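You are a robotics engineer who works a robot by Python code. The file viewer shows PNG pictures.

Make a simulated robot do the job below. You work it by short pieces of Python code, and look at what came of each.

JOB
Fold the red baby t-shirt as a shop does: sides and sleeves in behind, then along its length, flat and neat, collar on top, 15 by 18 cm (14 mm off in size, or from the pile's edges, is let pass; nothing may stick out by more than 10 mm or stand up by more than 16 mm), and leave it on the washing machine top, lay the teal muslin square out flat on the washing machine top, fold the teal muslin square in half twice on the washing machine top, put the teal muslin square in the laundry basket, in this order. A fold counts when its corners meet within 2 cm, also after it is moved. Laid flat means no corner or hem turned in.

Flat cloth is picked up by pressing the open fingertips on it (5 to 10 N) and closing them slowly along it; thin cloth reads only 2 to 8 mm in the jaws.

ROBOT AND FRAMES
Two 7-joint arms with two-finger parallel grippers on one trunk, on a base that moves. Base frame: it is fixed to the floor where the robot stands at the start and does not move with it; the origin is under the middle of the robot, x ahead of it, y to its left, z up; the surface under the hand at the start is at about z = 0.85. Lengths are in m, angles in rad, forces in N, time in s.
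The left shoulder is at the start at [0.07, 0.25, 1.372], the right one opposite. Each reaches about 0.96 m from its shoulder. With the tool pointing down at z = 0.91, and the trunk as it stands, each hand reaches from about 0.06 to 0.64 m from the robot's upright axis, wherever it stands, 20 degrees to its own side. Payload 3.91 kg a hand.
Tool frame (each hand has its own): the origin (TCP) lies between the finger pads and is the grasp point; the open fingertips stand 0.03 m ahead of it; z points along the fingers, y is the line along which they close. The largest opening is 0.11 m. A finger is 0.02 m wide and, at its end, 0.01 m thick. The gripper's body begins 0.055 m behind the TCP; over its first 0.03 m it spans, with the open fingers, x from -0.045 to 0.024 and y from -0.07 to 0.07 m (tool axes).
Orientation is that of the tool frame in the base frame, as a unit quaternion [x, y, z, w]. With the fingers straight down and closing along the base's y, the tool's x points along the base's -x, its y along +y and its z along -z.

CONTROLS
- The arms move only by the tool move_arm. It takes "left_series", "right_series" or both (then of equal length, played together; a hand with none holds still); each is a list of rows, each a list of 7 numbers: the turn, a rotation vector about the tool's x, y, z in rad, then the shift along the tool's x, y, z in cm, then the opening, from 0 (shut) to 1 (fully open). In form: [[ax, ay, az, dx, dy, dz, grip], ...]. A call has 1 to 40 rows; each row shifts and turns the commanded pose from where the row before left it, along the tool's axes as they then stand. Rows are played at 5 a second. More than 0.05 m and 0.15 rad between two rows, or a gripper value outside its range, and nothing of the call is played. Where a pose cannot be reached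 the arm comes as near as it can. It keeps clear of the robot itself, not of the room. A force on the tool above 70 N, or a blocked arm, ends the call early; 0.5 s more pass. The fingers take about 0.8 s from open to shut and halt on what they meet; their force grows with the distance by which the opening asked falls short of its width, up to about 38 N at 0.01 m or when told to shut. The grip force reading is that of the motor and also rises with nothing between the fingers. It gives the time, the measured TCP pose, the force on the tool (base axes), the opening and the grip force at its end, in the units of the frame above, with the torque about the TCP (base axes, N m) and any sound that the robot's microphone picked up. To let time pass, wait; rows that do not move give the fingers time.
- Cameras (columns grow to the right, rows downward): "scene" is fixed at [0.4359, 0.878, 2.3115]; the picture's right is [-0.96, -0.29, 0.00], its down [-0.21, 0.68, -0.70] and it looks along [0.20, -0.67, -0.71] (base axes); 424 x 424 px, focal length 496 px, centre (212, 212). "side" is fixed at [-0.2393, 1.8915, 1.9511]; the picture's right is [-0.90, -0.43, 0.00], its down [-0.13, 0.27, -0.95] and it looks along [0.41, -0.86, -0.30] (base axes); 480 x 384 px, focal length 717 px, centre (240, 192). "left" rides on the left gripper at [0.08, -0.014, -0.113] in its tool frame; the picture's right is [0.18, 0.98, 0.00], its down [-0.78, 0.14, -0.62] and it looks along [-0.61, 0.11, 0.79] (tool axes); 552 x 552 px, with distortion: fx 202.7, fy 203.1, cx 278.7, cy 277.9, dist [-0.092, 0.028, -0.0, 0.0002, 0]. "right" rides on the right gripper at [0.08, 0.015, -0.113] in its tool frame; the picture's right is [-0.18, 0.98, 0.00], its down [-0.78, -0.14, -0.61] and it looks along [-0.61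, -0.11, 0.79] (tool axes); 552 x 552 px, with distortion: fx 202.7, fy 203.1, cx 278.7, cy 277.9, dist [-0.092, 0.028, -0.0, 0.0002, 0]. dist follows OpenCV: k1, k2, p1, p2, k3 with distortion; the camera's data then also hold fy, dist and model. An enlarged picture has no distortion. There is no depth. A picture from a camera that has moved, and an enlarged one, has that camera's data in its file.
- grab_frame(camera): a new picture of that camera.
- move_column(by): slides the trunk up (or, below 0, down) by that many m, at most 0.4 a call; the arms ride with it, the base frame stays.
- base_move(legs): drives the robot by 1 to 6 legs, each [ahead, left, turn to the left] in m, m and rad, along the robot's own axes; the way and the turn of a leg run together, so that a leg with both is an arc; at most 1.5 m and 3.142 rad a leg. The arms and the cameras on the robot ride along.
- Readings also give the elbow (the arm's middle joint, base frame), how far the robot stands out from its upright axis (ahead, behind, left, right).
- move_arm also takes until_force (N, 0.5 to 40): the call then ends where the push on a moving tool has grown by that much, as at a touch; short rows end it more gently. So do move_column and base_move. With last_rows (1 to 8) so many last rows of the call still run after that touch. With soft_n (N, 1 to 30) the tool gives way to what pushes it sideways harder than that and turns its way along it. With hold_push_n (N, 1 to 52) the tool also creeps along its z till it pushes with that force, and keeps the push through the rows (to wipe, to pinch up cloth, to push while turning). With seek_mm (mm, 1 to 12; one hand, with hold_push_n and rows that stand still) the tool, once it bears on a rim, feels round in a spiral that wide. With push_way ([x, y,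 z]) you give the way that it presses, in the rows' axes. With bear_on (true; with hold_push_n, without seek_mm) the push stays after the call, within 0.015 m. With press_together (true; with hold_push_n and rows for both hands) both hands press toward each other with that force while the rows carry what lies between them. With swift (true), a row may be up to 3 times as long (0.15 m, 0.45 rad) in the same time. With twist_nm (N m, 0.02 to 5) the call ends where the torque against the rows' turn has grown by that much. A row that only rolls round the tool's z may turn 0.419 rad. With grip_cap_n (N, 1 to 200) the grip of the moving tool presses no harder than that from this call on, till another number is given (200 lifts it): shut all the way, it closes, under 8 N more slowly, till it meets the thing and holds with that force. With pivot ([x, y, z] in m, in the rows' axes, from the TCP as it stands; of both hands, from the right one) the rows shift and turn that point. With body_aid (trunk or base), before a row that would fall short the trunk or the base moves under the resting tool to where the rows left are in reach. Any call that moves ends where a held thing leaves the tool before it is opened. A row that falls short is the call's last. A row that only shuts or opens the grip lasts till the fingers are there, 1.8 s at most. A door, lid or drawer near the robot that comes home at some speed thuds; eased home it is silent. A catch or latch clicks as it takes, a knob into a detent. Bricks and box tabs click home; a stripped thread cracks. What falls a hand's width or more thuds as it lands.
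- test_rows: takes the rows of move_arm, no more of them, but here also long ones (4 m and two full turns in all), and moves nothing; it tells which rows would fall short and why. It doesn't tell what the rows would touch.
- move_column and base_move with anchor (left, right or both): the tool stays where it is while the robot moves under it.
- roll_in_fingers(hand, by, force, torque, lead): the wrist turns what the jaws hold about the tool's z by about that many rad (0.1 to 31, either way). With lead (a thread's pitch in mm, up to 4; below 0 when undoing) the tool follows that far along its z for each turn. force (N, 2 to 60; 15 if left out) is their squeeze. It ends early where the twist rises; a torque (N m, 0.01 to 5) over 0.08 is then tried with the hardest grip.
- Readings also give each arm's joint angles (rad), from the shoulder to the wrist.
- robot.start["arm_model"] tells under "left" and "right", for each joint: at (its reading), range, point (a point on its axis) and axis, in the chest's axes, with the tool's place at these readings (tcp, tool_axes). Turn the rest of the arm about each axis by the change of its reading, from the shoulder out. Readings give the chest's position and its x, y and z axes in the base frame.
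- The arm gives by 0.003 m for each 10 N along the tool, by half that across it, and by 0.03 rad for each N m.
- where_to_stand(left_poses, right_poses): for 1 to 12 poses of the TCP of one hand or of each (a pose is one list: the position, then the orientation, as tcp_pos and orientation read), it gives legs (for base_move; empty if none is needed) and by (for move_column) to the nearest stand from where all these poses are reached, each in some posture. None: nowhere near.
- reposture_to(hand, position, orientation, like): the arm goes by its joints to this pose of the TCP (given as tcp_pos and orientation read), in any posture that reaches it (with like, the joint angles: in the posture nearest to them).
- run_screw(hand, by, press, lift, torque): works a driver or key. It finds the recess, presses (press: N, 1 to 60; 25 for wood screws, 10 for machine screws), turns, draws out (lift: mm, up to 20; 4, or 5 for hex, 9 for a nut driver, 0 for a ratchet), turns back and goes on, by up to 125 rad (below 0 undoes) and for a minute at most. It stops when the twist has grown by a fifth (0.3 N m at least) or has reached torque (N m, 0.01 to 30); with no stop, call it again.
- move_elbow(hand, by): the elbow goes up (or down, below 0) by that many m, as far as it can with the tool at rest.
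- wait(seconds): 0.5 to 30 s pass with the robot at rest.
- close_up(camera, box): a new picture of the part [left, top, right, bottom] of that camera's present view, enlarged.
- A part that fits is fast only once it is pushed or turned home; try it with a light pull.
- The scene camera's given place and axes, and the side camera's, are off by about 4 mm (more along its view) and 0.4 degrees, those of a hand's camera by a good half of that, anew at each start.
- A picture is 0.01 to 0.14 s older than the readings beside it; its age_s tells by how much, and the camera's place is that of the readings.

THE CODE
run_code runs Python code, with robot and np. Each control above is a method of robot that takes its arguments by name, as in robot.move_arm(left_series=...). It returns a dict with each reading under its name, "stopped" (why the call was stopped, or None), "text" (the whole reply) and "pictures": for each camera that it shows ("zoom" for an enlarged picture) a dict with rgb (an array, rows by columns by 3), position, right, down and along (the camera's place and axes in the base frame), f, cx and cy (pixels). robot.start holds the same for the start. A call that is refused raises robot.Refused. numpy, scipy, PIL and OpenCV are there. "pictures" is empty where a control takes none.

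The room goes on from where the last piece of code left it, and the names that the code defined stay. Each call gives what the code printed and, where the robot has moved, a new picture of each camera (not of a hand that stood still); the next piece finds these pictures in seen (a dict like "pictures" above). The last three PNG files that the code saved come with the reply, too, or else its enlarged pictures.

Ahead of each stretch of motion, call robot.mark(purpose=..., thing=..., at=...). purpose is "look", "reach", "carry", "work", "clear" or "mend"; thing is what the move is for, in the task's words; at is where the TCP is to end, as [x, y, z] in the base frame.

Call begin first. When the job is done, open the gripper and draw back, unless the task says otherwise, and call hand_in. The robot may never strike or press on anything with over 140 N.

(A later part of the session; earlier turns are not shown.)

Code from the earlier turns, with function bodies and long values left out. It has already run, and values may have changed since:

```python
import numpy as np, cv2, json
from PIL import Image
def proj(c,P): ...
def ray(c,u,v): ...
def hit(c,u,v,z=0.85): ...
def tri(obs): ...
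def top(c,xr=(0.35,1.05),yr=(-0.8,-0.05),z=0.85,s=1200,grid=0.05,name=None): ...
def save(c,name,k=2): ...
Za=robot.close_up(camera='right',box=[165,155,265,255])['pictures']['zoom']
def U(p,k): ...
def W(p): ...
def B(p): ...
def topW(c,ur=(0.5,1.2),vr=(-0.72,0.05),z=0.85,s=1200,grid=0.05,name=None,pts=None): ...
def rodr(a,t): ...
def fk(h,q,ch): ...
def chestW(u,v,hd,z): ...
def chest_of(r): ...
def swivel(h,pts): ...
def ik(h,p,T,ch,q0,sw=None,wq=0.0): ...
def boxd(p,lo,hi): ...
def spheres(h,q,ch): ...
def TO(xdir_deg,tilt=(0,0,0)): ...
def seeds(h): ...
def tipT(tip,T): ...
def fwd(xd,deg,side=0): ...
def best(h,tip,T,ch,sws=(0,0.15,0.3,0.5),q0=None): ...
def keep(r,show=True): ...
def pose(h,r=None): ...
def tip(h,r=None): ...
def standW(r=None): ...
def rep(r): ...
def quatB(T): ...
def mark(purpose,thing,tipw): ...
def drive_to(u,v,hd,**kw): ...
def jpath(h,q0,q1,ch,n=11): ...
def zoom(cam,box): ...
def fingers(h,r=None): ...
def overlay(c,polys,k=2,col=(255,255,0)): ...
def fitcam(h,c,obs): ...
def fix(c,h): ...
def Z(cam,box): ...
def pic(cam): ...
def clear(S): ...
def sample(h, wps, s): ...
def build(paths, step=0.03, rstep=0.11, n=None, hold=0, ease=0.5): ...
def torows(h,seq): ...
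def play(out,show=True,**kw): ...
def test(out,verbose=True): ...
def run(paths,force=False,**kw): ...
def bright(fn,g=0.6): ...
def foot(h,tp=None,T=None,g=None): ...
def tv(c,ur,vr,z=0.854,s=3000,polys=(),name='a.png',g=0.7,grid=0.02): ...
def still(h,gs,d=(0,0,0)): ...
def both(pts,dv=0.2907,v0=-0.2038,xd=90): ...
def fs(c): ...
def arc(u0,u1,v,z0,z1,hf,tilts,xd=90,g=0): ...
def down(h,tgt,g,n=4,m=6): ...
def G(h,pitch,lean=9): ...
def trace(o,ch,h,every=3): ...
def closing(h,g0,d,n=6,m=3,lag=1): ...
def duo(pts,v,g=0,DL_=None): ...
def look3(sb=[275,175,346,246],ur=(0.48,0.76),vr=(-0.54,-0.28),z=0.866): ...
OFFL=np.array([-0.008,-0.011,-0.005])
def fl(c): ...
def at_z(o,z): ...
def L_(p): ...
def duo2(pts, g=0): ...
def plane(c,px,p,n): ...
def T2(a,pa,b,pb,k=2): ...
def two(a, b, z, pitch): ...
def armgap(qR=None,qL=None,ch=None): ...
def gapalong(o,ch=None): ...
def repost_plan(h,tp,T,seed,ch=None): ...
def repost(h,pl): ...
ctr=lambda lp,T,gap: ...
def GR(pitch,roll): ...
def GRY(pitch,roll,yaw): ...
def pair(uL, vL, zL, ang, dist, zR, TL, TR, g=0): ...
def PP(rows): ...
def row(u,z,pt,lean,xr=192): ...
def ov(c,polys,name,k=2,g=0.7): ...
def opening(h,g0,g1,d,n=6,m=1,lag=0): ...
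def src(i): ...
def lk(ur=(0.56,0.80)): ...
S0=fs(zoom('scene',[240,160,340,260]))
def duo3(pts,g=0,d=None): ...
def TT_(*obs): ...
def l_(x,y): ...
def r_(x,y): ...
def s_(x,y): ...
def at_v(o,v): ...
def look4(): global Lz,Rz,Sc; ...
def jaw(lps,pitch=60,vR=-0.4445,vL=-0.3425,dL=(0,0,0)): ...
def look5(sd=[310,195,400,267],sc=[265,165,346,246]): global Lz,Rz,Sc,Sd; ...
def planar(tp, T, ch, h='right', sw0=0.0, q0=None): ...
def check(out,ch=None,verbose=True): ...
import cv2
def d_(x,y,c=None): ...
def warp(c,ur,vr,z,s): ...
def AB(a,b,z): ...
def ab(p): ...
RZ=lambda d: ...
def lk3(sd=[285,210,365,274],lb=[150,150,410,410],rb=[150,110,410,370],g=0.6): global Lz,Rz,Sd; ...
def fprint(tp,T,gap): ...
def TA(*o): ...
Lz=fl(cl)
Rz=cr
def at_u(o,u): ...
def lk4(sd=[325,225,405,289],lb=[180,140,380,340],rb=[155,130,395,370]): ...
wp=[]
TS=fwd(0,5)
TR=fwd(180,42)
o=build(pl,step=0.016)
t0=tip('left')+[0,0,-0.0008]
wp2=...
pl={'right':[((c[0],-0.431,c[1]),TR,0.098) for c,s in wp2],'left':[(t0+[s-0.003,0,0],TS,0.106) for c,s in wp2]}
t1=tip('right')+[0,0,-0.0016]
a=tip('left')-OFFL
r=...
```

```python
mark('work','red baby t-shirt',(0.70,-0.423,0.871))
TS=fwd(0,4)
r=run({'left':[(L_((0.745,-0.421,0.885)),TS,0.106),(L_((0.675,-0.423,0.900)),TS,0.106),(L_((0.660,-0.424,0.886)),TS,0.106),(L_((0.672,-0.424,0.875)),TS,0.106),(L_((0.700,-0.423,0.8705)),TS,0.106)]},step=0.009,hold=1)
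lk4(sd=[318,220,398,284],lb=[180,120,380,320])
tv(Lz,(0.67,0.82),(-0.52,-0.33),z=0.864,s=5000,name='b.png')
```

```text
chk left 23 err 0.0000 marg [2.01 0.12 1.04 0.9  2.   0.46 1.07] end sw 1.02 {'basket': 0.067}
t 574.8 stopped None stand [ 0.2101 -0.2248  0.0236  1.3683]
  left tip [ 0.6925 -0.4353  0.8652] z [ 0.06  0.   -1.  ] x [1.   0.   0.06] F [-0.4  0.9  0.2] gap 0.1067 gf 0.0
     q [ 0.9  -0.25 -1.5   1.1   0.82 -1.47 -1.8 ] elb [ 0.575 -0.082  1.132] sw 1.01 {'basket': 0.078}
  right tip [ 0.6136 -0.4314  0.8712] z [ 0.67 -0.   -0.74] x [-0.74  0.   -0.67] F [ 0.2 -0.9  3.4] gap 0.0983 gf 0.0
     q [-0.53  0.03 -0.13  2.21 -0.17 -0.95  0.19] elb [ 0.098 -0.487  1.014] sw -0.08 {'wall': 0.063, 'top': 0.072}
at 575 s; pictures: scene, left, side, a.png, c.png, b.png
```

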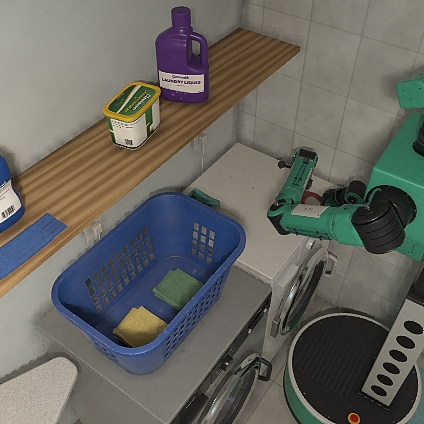

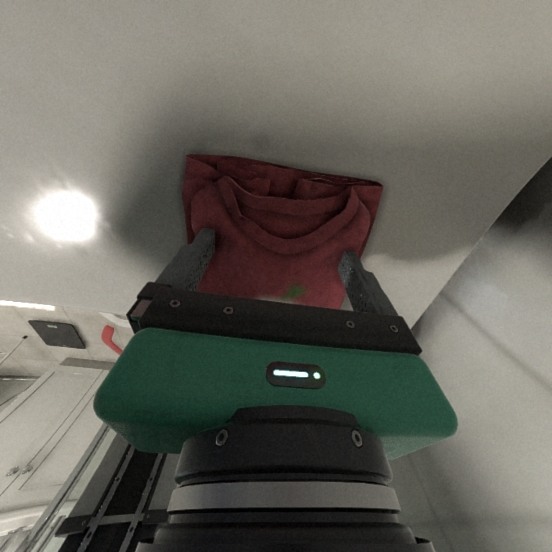

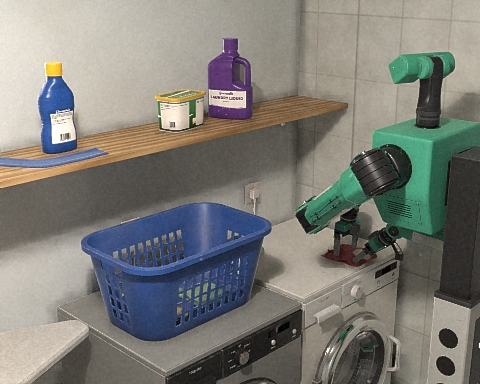

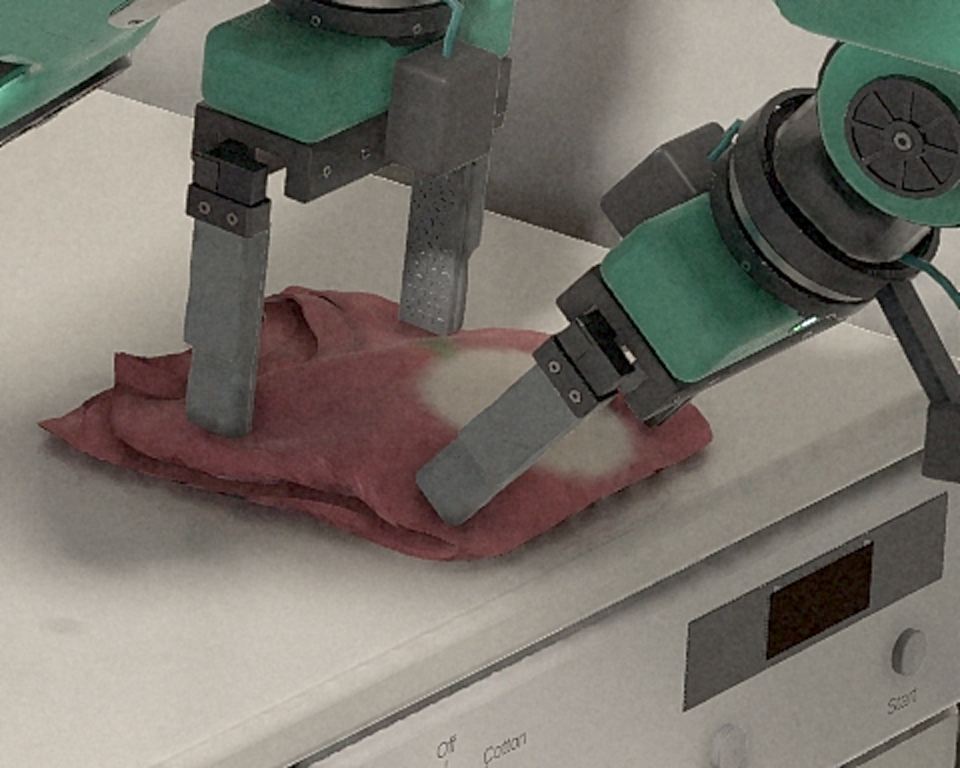

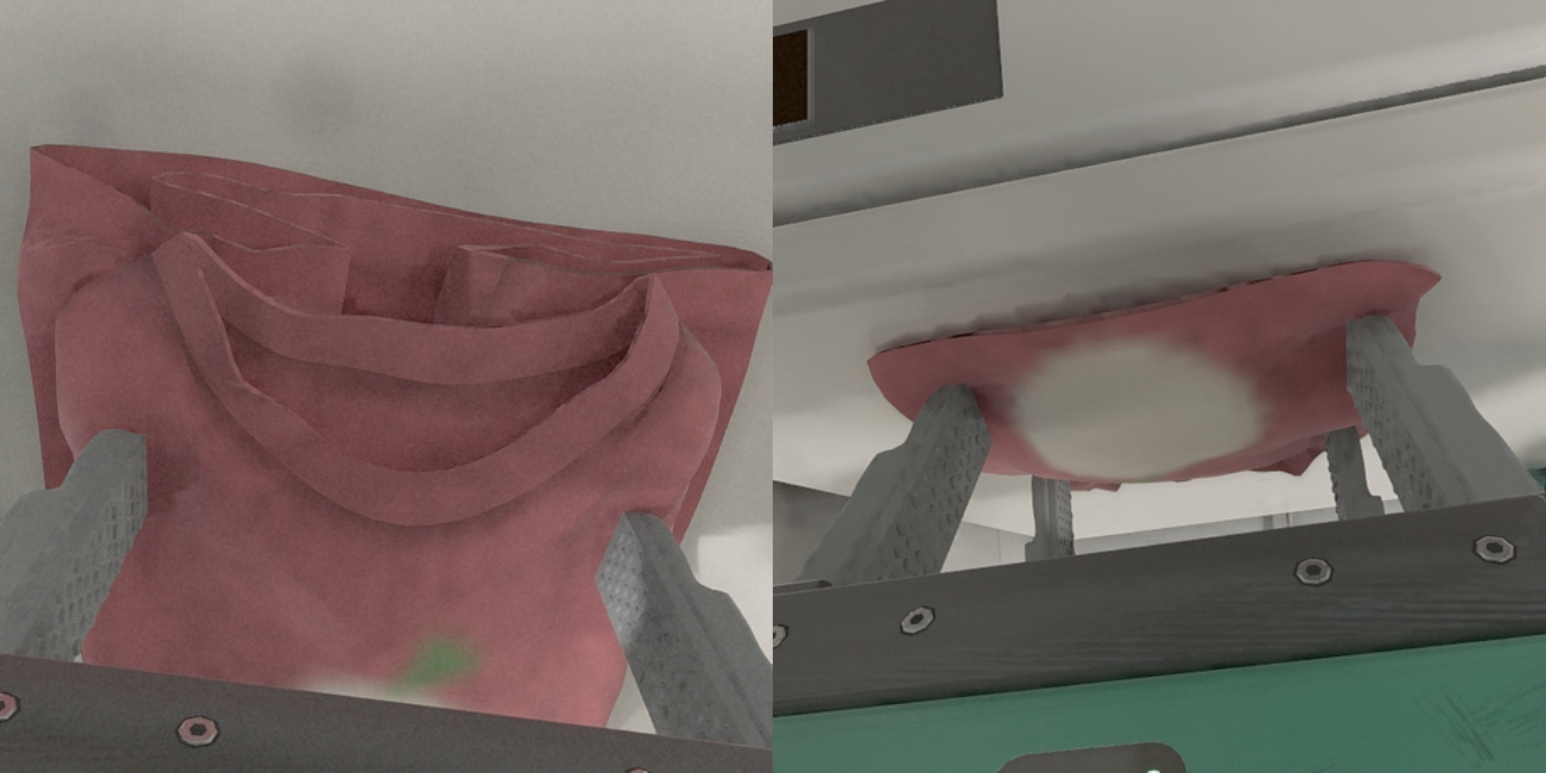

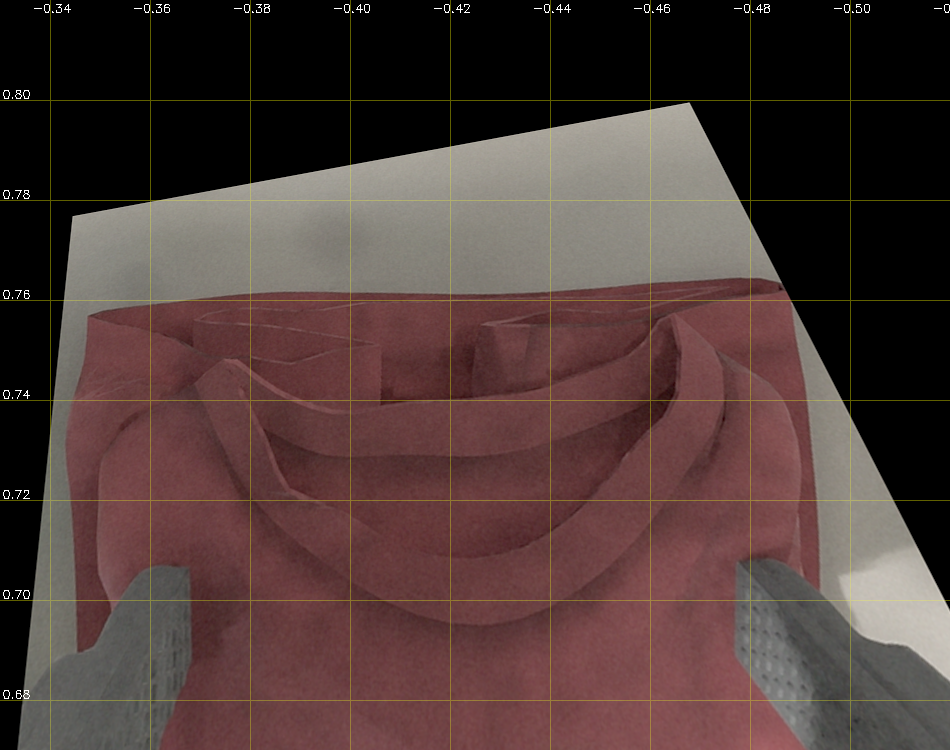

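```python
mark('work','red baby t-shirt',(0.74,-0.421,0.8635))
r=run({'left':[(L_((0.718,-0.422,0.8665)),TS,0.106),(L_((0.729,-0.421,0.8635)),fwd(0,3),0.106),(L_((0.741,-0.421,0.8628)),fwd(0,2),0.106)]},step=0.004,hold=2)
lk4(sd=[318,220,398,284],lb=[180,150,380,350])
tv(Lz,(0.67,0.82),(-0.52,-0.33),z=0.864,s=5000,name='b.png')
```

```text
chk left 15 err 0.0000 marg [2.04 0.11 1.07 0.87 1.99 0.55 1.06] end sw 1.02 {}
t 577.8 stopped None stand [ 0.2101 -0.2248  0.0236  1.3683]
  left tip [ 0.7327 -0.4312  0.8581] z [ 0.03 -0.   -1.  ] x [1.   0.   0.03] F [-0.3 -0.   1.2] gap 0.1067 gf 0.0
     q [ 0.92 -0.28 -1.46  0.94  0.87 -1.42 -1.93] elb [ 0.578 -0.094  1.143] sw 1.02 {'top': 0.08}
  right tip [ 0.6136 -0.4313  0.8712] z [ 0.67 -0.   -0.74] x [-0.74  0.   -0.67] F [ 0.6 -1.3  3.4] gap 0.0983 gf 0.1
     q [-0.53  0.03 -0.13  2.21 -0.17 -0.95  0.19] elb [ 0.098 -0.487  1.014] sw -0.08 {'wall': 0.064, 'top': 0.072}
at 578 s; pictures: scene, left, side, a.png, c.png, b.png
```

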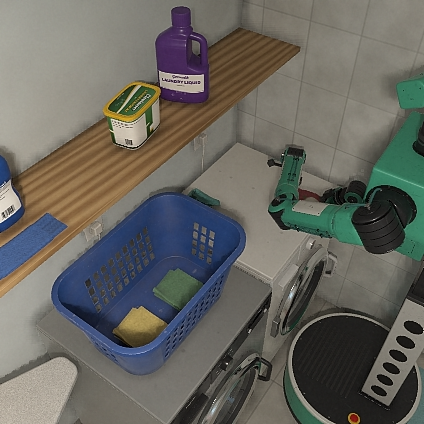

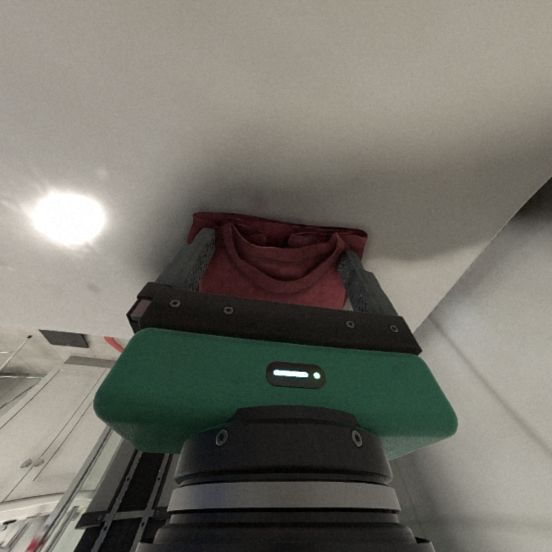

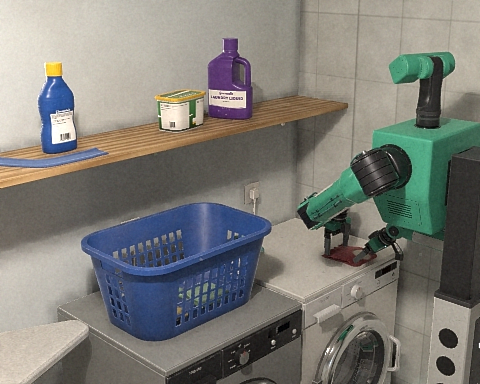

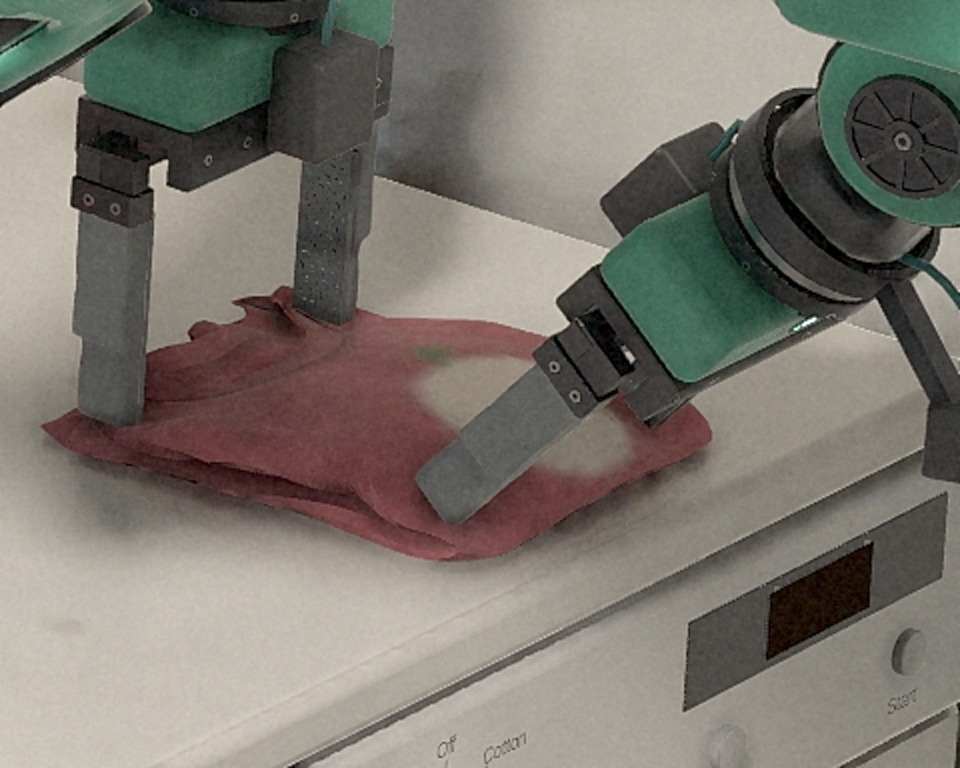

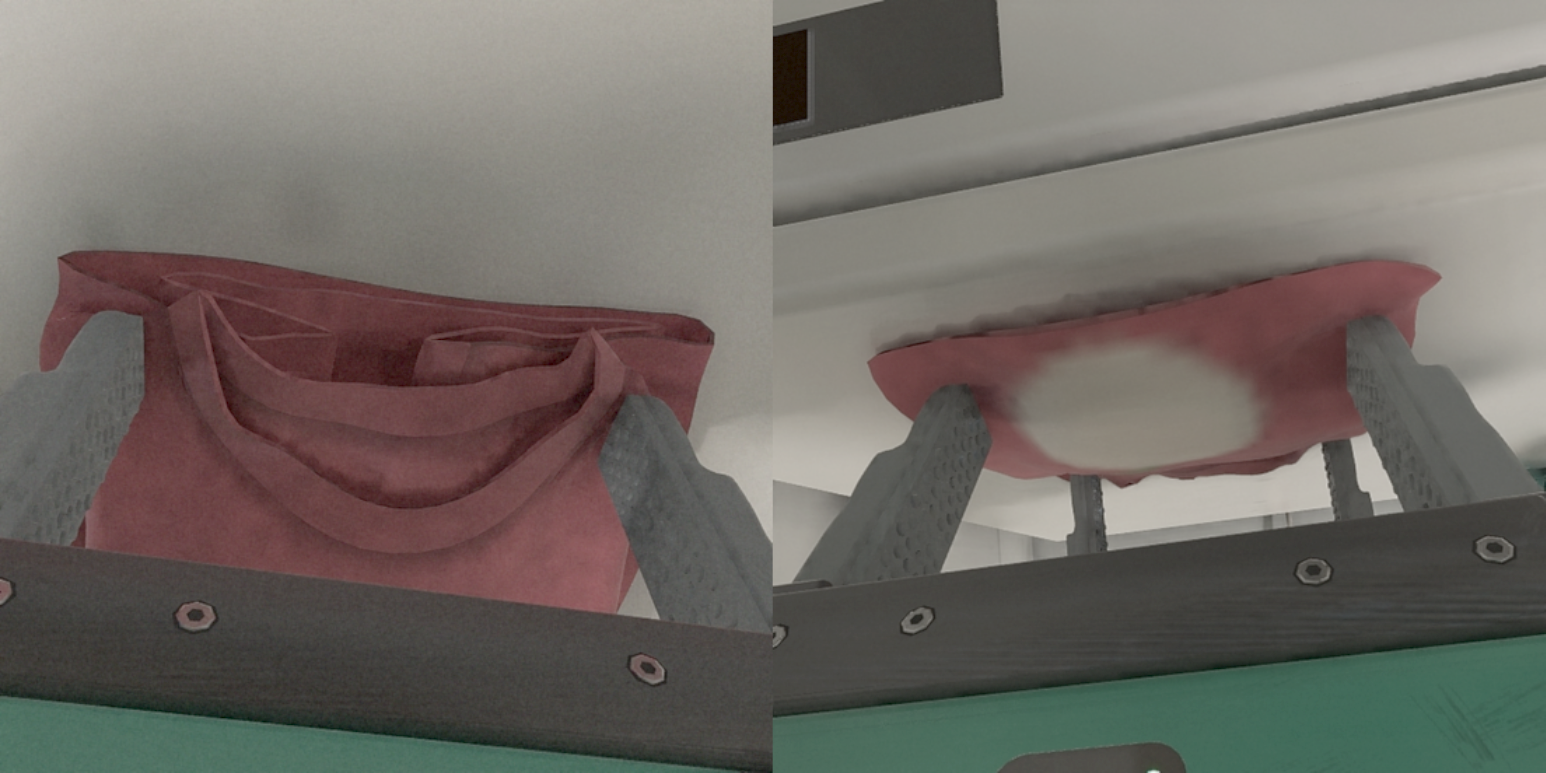

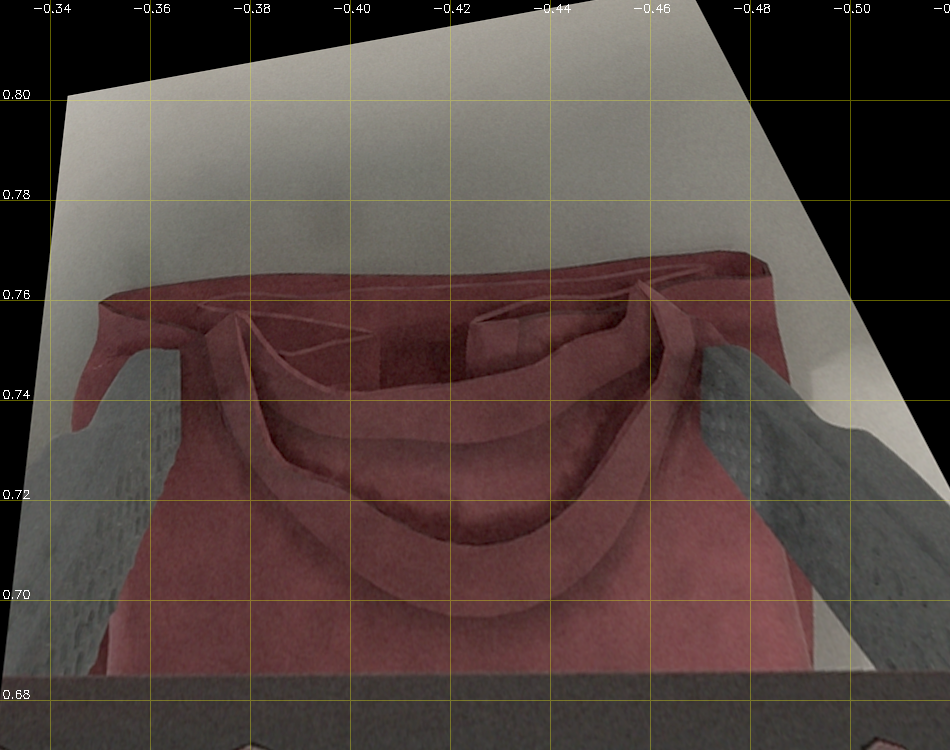

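```python
print(tip('left'), tip('right'))
```

```text
[ 0.7327 -0.4312  0.8581] [ 0.6136 -0.4313  0.8712]
at 578 s; pictures: none, as the robot has not moved
```

```python
mark('clear','red baby t-shirt',(0.60,-0.431,0.935))
r=run({'right':[((0.611,-0.431,0.893),fwd(180,41),0.098),((0.60,-0.431,0.935),fwd(180,36),0.098)]},step=0.02)
if r is not None and r['stopped'] is None:
    mark('clear','red baby t-shirt',(0.69,-0.421,0.975))
    r=run({'left':[(L_((0.741,-0.421,0.89)),fwd(0,3),0.106),(L_((0.70,-0.421,0.975)),fwd(0,12),0.106)]},step=0.025)
lk4()
```

```text
chk right 4 err 0.0000 marg [0.63 0.43 2.43 0.12 2.71 0.7  2.82] end sw -0.06 {'wall': 0.063}
t 579.2 stopped None stand [ 0.2101 -0.2248  0.0236  1.3683]
  left tip [ 0.733  -0.4314  0.8582] z [ 0.04 -0.   -1.  ] x [1.   0.   0.04] F [-0.2  0.7  0.9] gap 0.1067 gf 0.1
     q [ 0.92 -0.28 -1.46  0.94  0.86 -1.42 -1.93] elb [ 0.578 -0.095  1.143] sw 1.02 {'top': 0.079}
  right tip [ 0.601  -0.4308  0.9338] z [ 0.59  0.   -0.81] x [-0.81 -0.01 -0.59] F [ 0.6 -0.6 -0.7] gap 0.0983 gf 0.0
     q [-0.47  0.03 -0.14  2.4  -0.13 -1.3   0.14] elb [ 0.119 -0.485  1.004] sw -0.06 {'wall': 0.065}
 chk left 6 err 0.0000 marg [1.96 0.12 1.1  0.92 2.   0.37 1.08] end sw 1.06 {'basket': 0.054}
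t 581.1 stopped None stand [ 0.2101 -0.2248  0.0236  1.3684]
  left tip [ 0.6926 -0.4324  0.9689] z [ 0.21  0.   -0.98] x [0.98 0.   0.21] F [ 0.2  0.5 -0.1] gap 0.1067 gf 0.1
     q [ 1.02 -0.2  -1.49  1.38  0.79 -1.63 -1.64] elb [ 0.606 -0.063  1.168] sw 1.08 {'basket': 0.052}
  right tip [ 0.6012 -0.4308  0.9333] z [ 0.59  0.   -0.81] x [-0.81 -0.01 -0.59] F [ 0.5 -0.7 -0.6] gap 0.0983 gf 0.0
     q [-0.47  0.03 -0.14  2.4  -0.13 -1.3   0.14] elb [ 0.119 -0.485  1.004] sw -0.06 {'wall': 0.065}
at 581 s; pictures: scene, right, left, side, a.png, c.png
```

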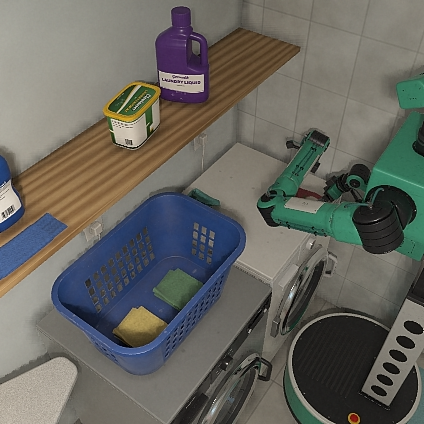

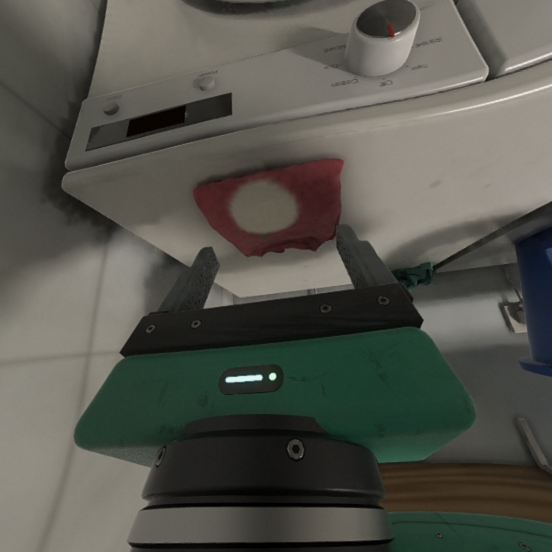

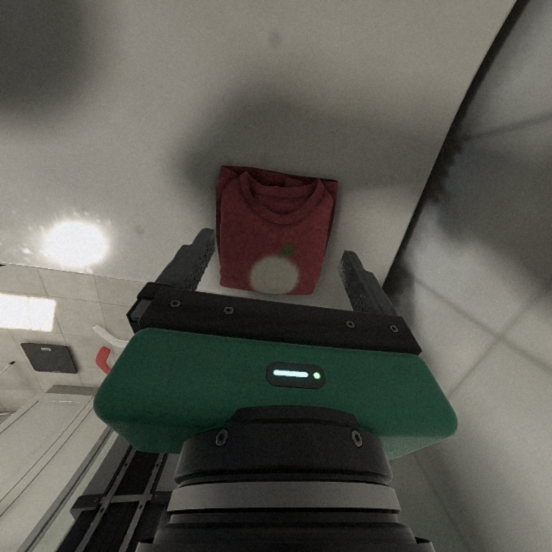

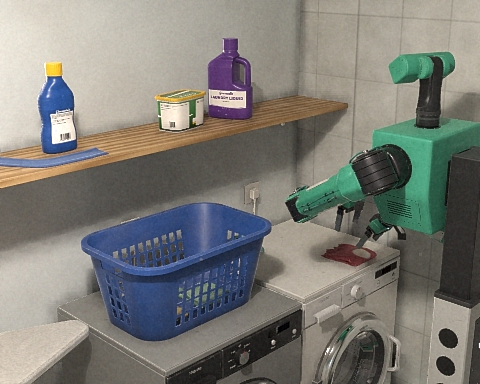

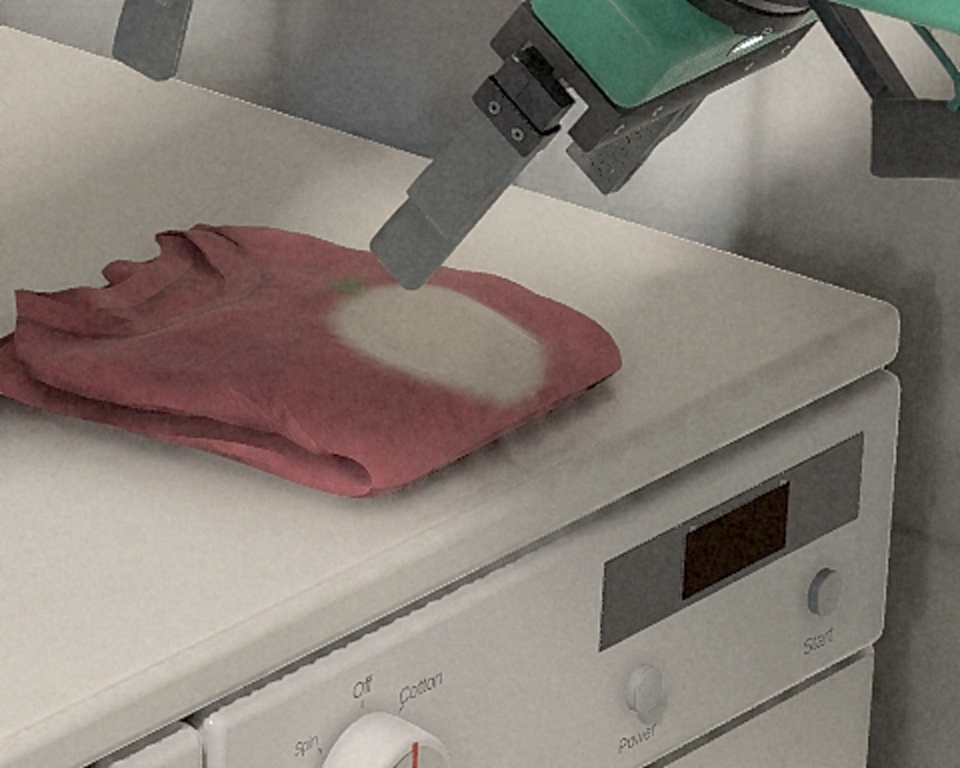

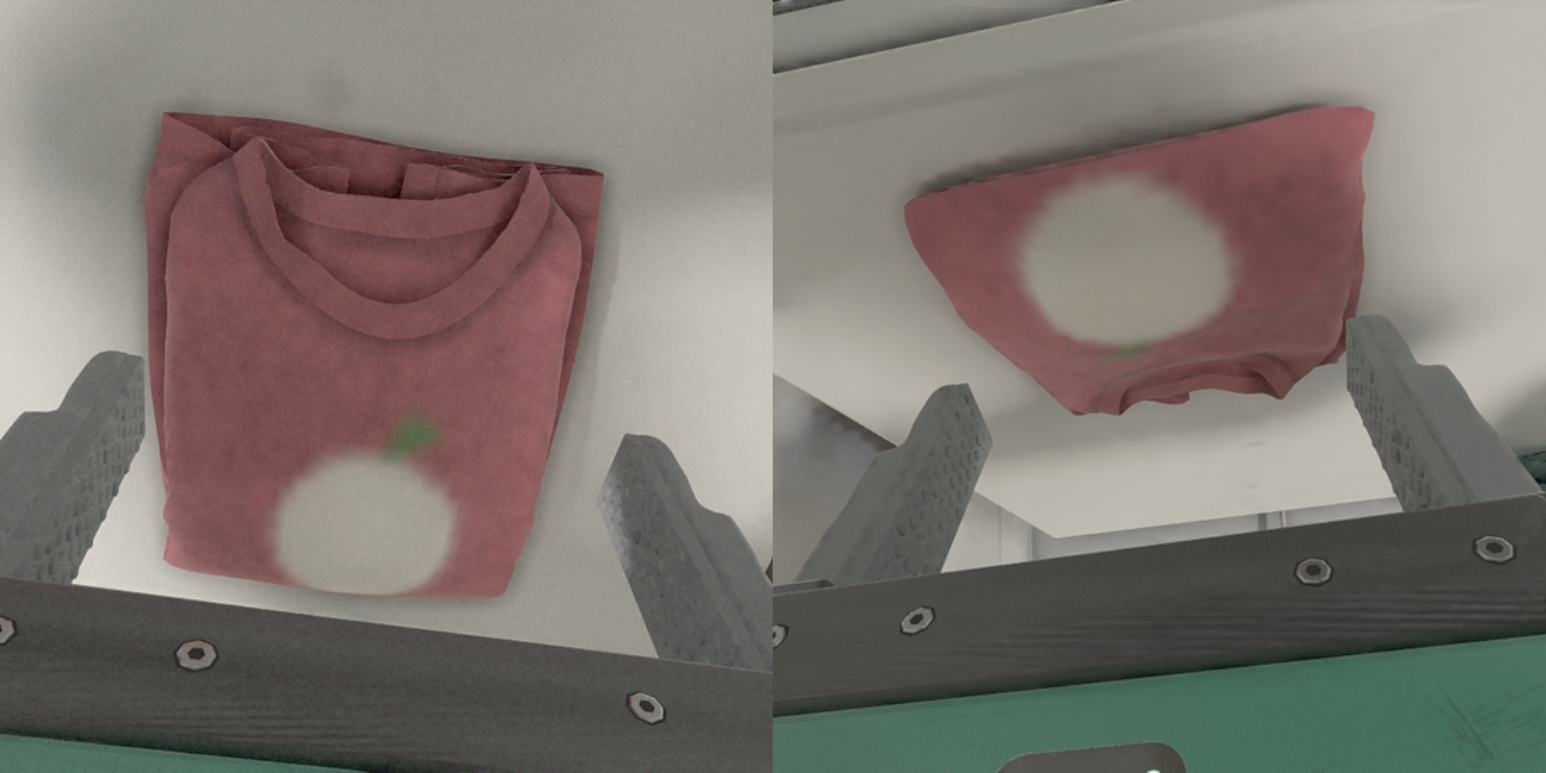

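```python
tv(Lz,(0.57,0.79),(-0.53,-0.31),z=0.866,s=4000,name='a.png',g=0.6)
c2=zoom('side',[316,228,386,284]);save(c2,'b.png',2);bright('b.png',0.7);Sd=fs(c2)
print(c2['rgb'].shape)
```

```text
(384, 480, 3)
at 581 s; pictures: a.png, b.png
```

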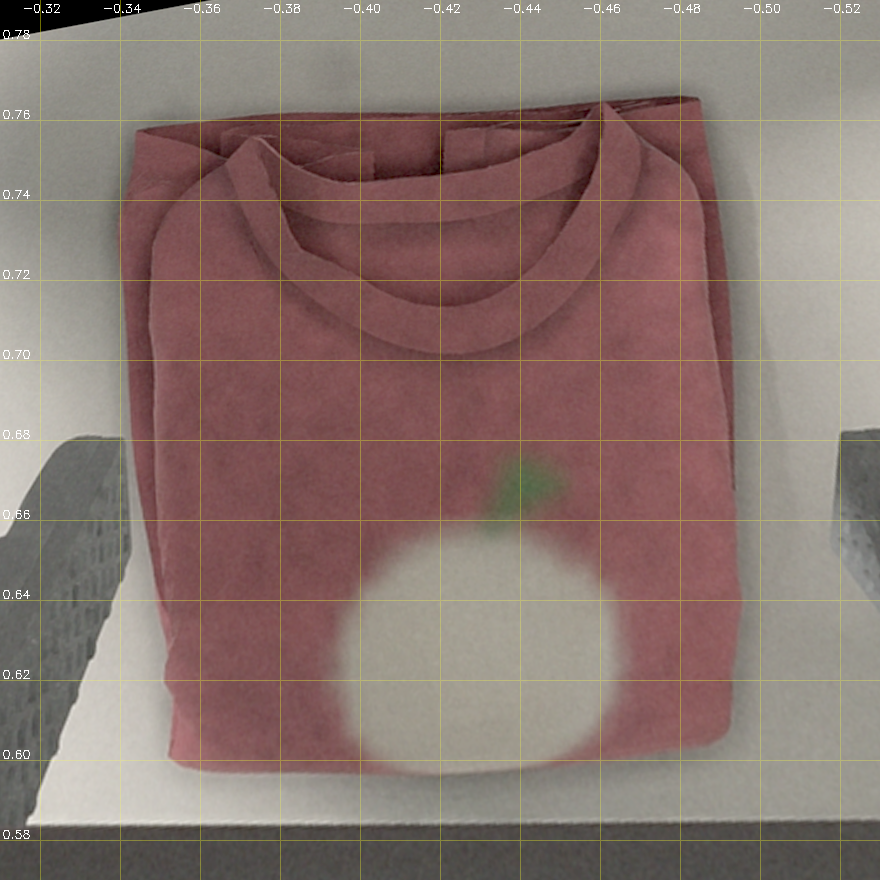

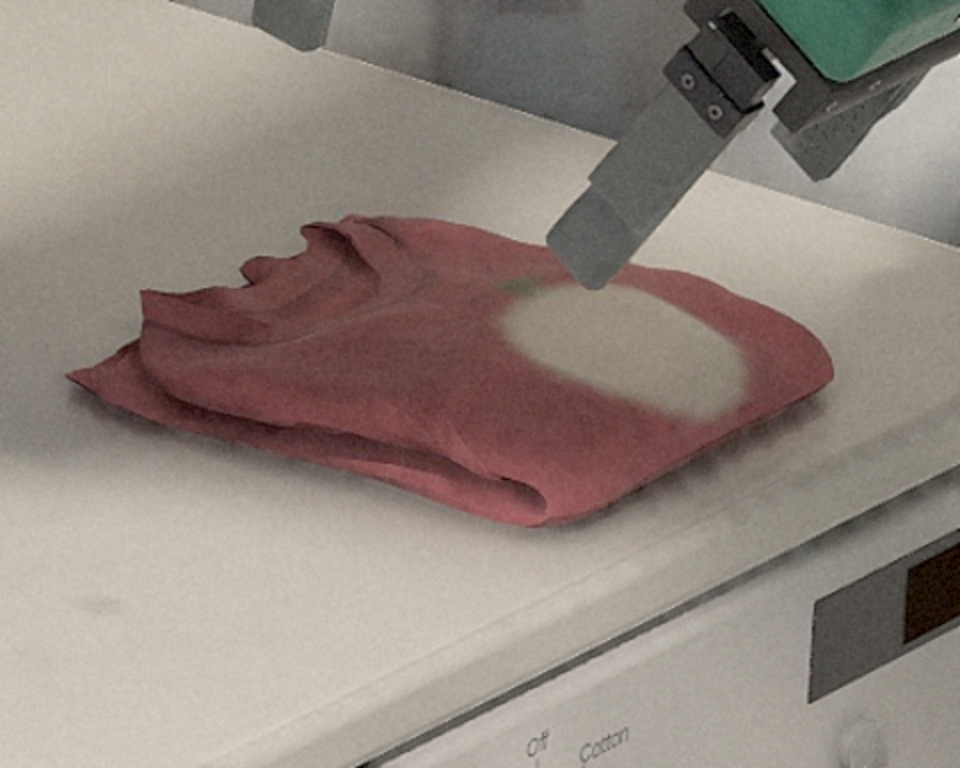

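```python
print('hem L corner',TT_(l_(162,112),d_(66,376)))
print('tip L',TT_(l_(261,138),d_(141,290)), TT_(l_(261,138),r_(1282,399)))
print('tip R',TT_(l_(534,163),d_(302,227)), TT_(l_(534,163),r_(1120,414)))
print('fold L corner',TT_(l_(165,560),r_(1374,112)),TT_(l_(165,560),d_(547,512)),TT_(r_(1374,112),d_(547,512)))
print('leaf',TT_(l_(413,437),r_(1128,350)),TT_(l_(413,437),d_(520,287)))
print(W(Lz['position']),W(Rz['position']))
# tangent rays at the fold for several v
import numpy as np
def sil(c,thr=None):
    im=c['rgb'].astype(float);m=(im[...,0]-im[...,1])
    return m
for nm,c in (('L',Lz),('R',Rz)):
    print(nm,c['rgb'].shape)
cl=Z('left',[205,255,335,315]);cr=Z('right',[185,140,355,215])
Image.fromarray(np.vstack([cv2.resize(cl['rgb'],(1300,int(1300*cl['rgb'].shape[0]/cl['rgb'].shape[1])),interpolation=cv2.INTER_CUBIC),cv2.resize(cr['rgb'],(1300,int(1300*cr['rgb'].shape[0]/cr['rgb'].shape[1])),interpolation=cv2.INTER_CUBIC)])).save('a.png');bright('a.png',0.6)
print(cl['rgb'].shape,cr['rgb'].shape)
```

```text
hem L corner (array([ 0.7546, -0.3445,  0.8597]), array([3.7, 3.7]))
tip L (array([ 0.7532, -0.3774,  0.8767]), array([3., 3.])) (array([ 0.7558, -0.3803,  0.8789]), array([4.4, 4.4]))
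tip R (array([ 0.7614, -0.4634,  0.8688]), array([3.8, 3.8])) (array([ 0.7639, -0.4669,  0.8686]), array([5.8, 5.8]))
fold L corner (array([ 0.5991, -0.3568,  0.8616]), array([4.7, 4.7])) (array([ 0.5942, -0.3545,  0.8615]), array([4.2, 4.2])) (array([ 0.5961, -0.3622,  0.8613]), array([1.8, 1.8]))
leaf (array([ 0.6716, -0.4443,  0.8817]), array([5.5, 5.5])) (array([ 0.6686, -0.442 ,  0.8814]), array([4.5, 4.5]))
[ 0.7503 -0.4038  1.1315] [ 0.4542 -0.4143  1.0028]
L (552, 552, 3)
R (552, 552, 3)
(552, 552, 3) (552, 552, 3)
at 581 s; pictures: none, as the robot has not moved
```

```python
pics={k:v for k,v in list(globals().items()) if isinstance(v,dict) and 'rgb' in v}
print(len(pics))
th=[]
for k,v in pics.items():
    im=cv2.resize(v['rgb'],(190,190)).copy();im=(255*(im/255.)**0.7).astype(np.uint8)
    cv2.putText(im,k,(3,16),cv2.FONT_HERSHEY_SIMPLEX,0.55,(255,255,0),2);th.append(im)
while len(th)%8: th.append(np.zeros((190,190,3),np.uint8))
Image.fromarray(np.vstack([np.hstack(th[i:i+8]) for i in range(0,len(th),8)])).save('a.png')
```

```text
62
at 581 s; pictures: a.png
```

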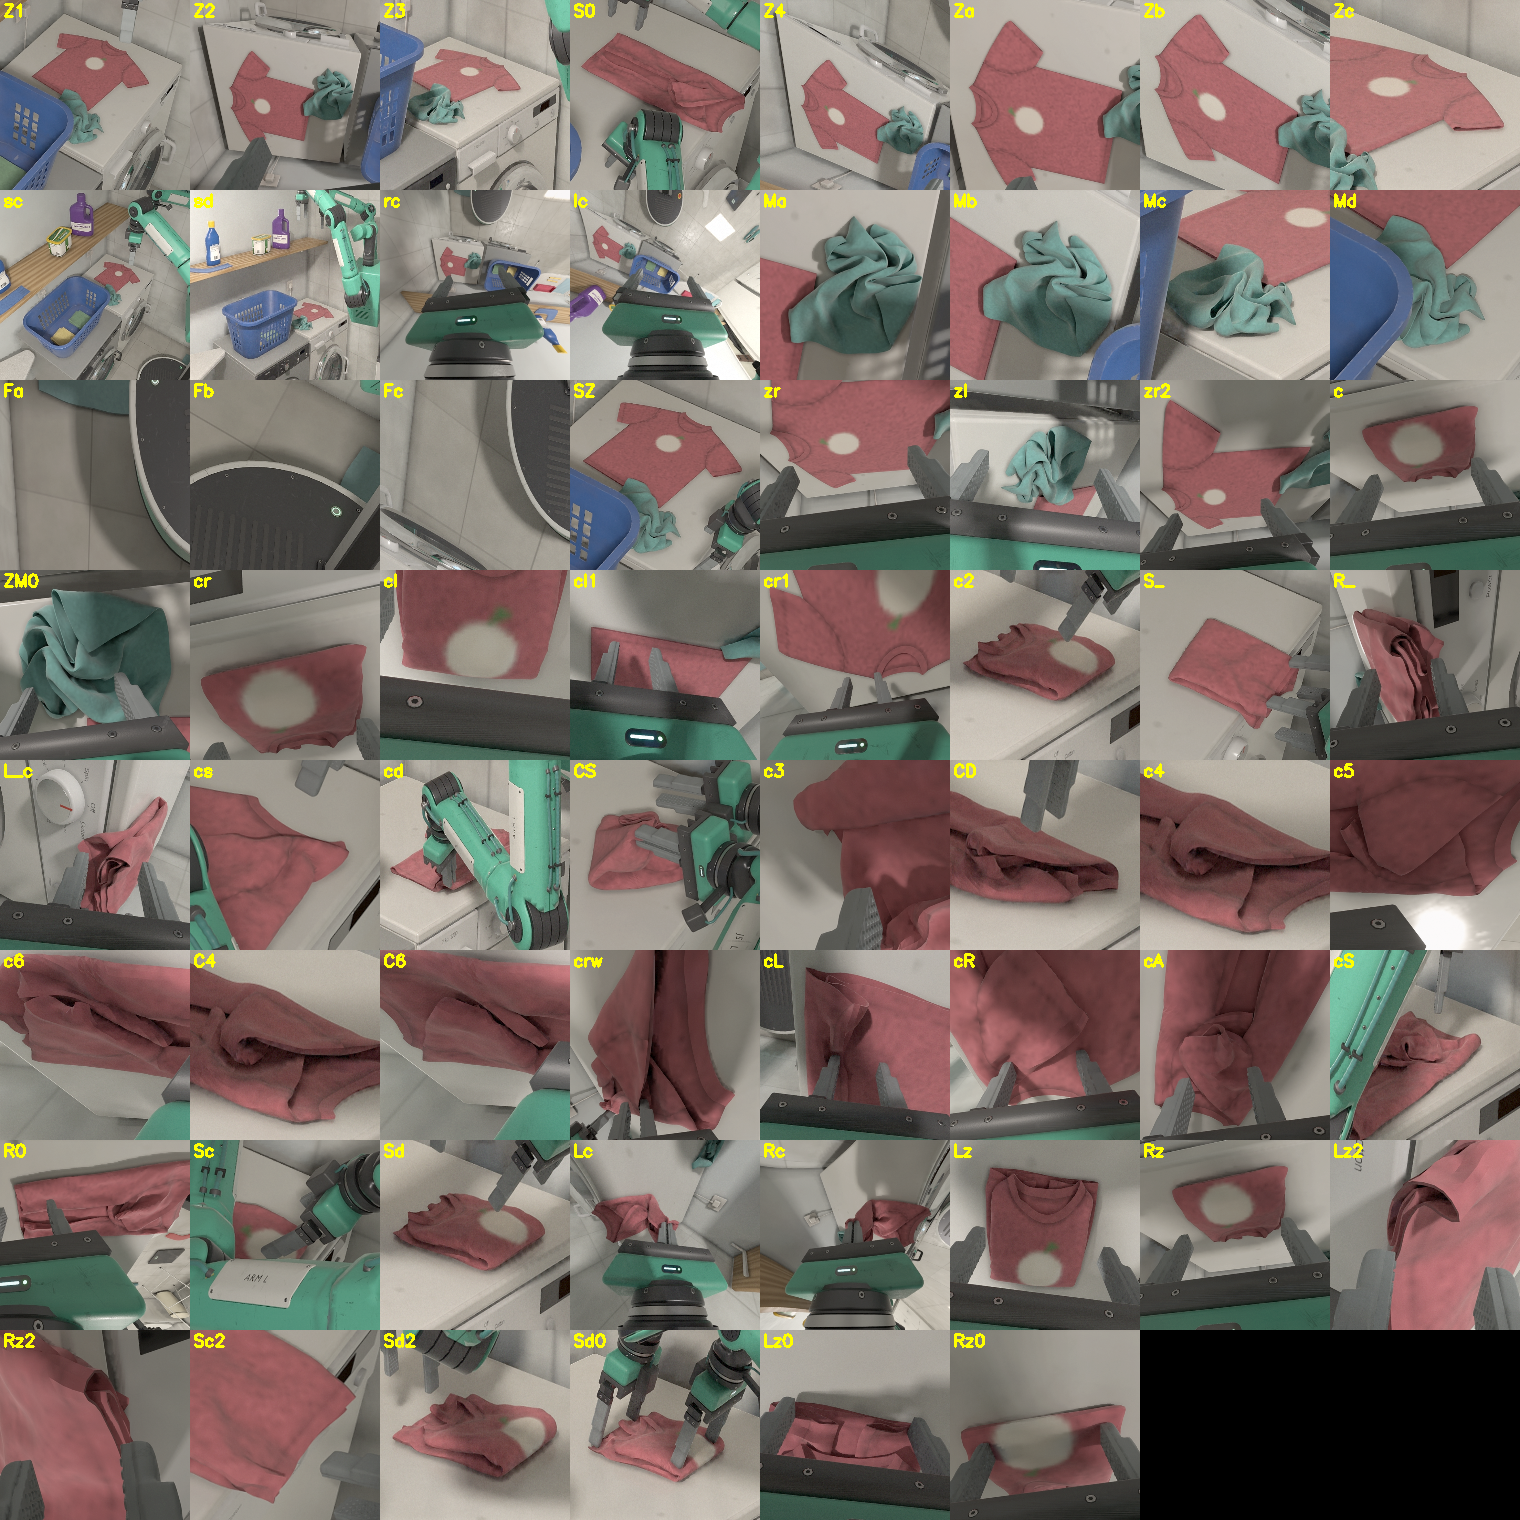

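```python
tv(Za,(0.60,1.12),(-0.62,-0.12),z=0.855,s=1900,name='a.png')
tv(S0,(0.50,0.98),(-0.52,-0.15),z=0.862,s=2200,name='b.png')
save(S0,'c.png',2);bright('c.png',0.7)
```

```text
at 581 s; pictures: a.png, b.png, c.png
```

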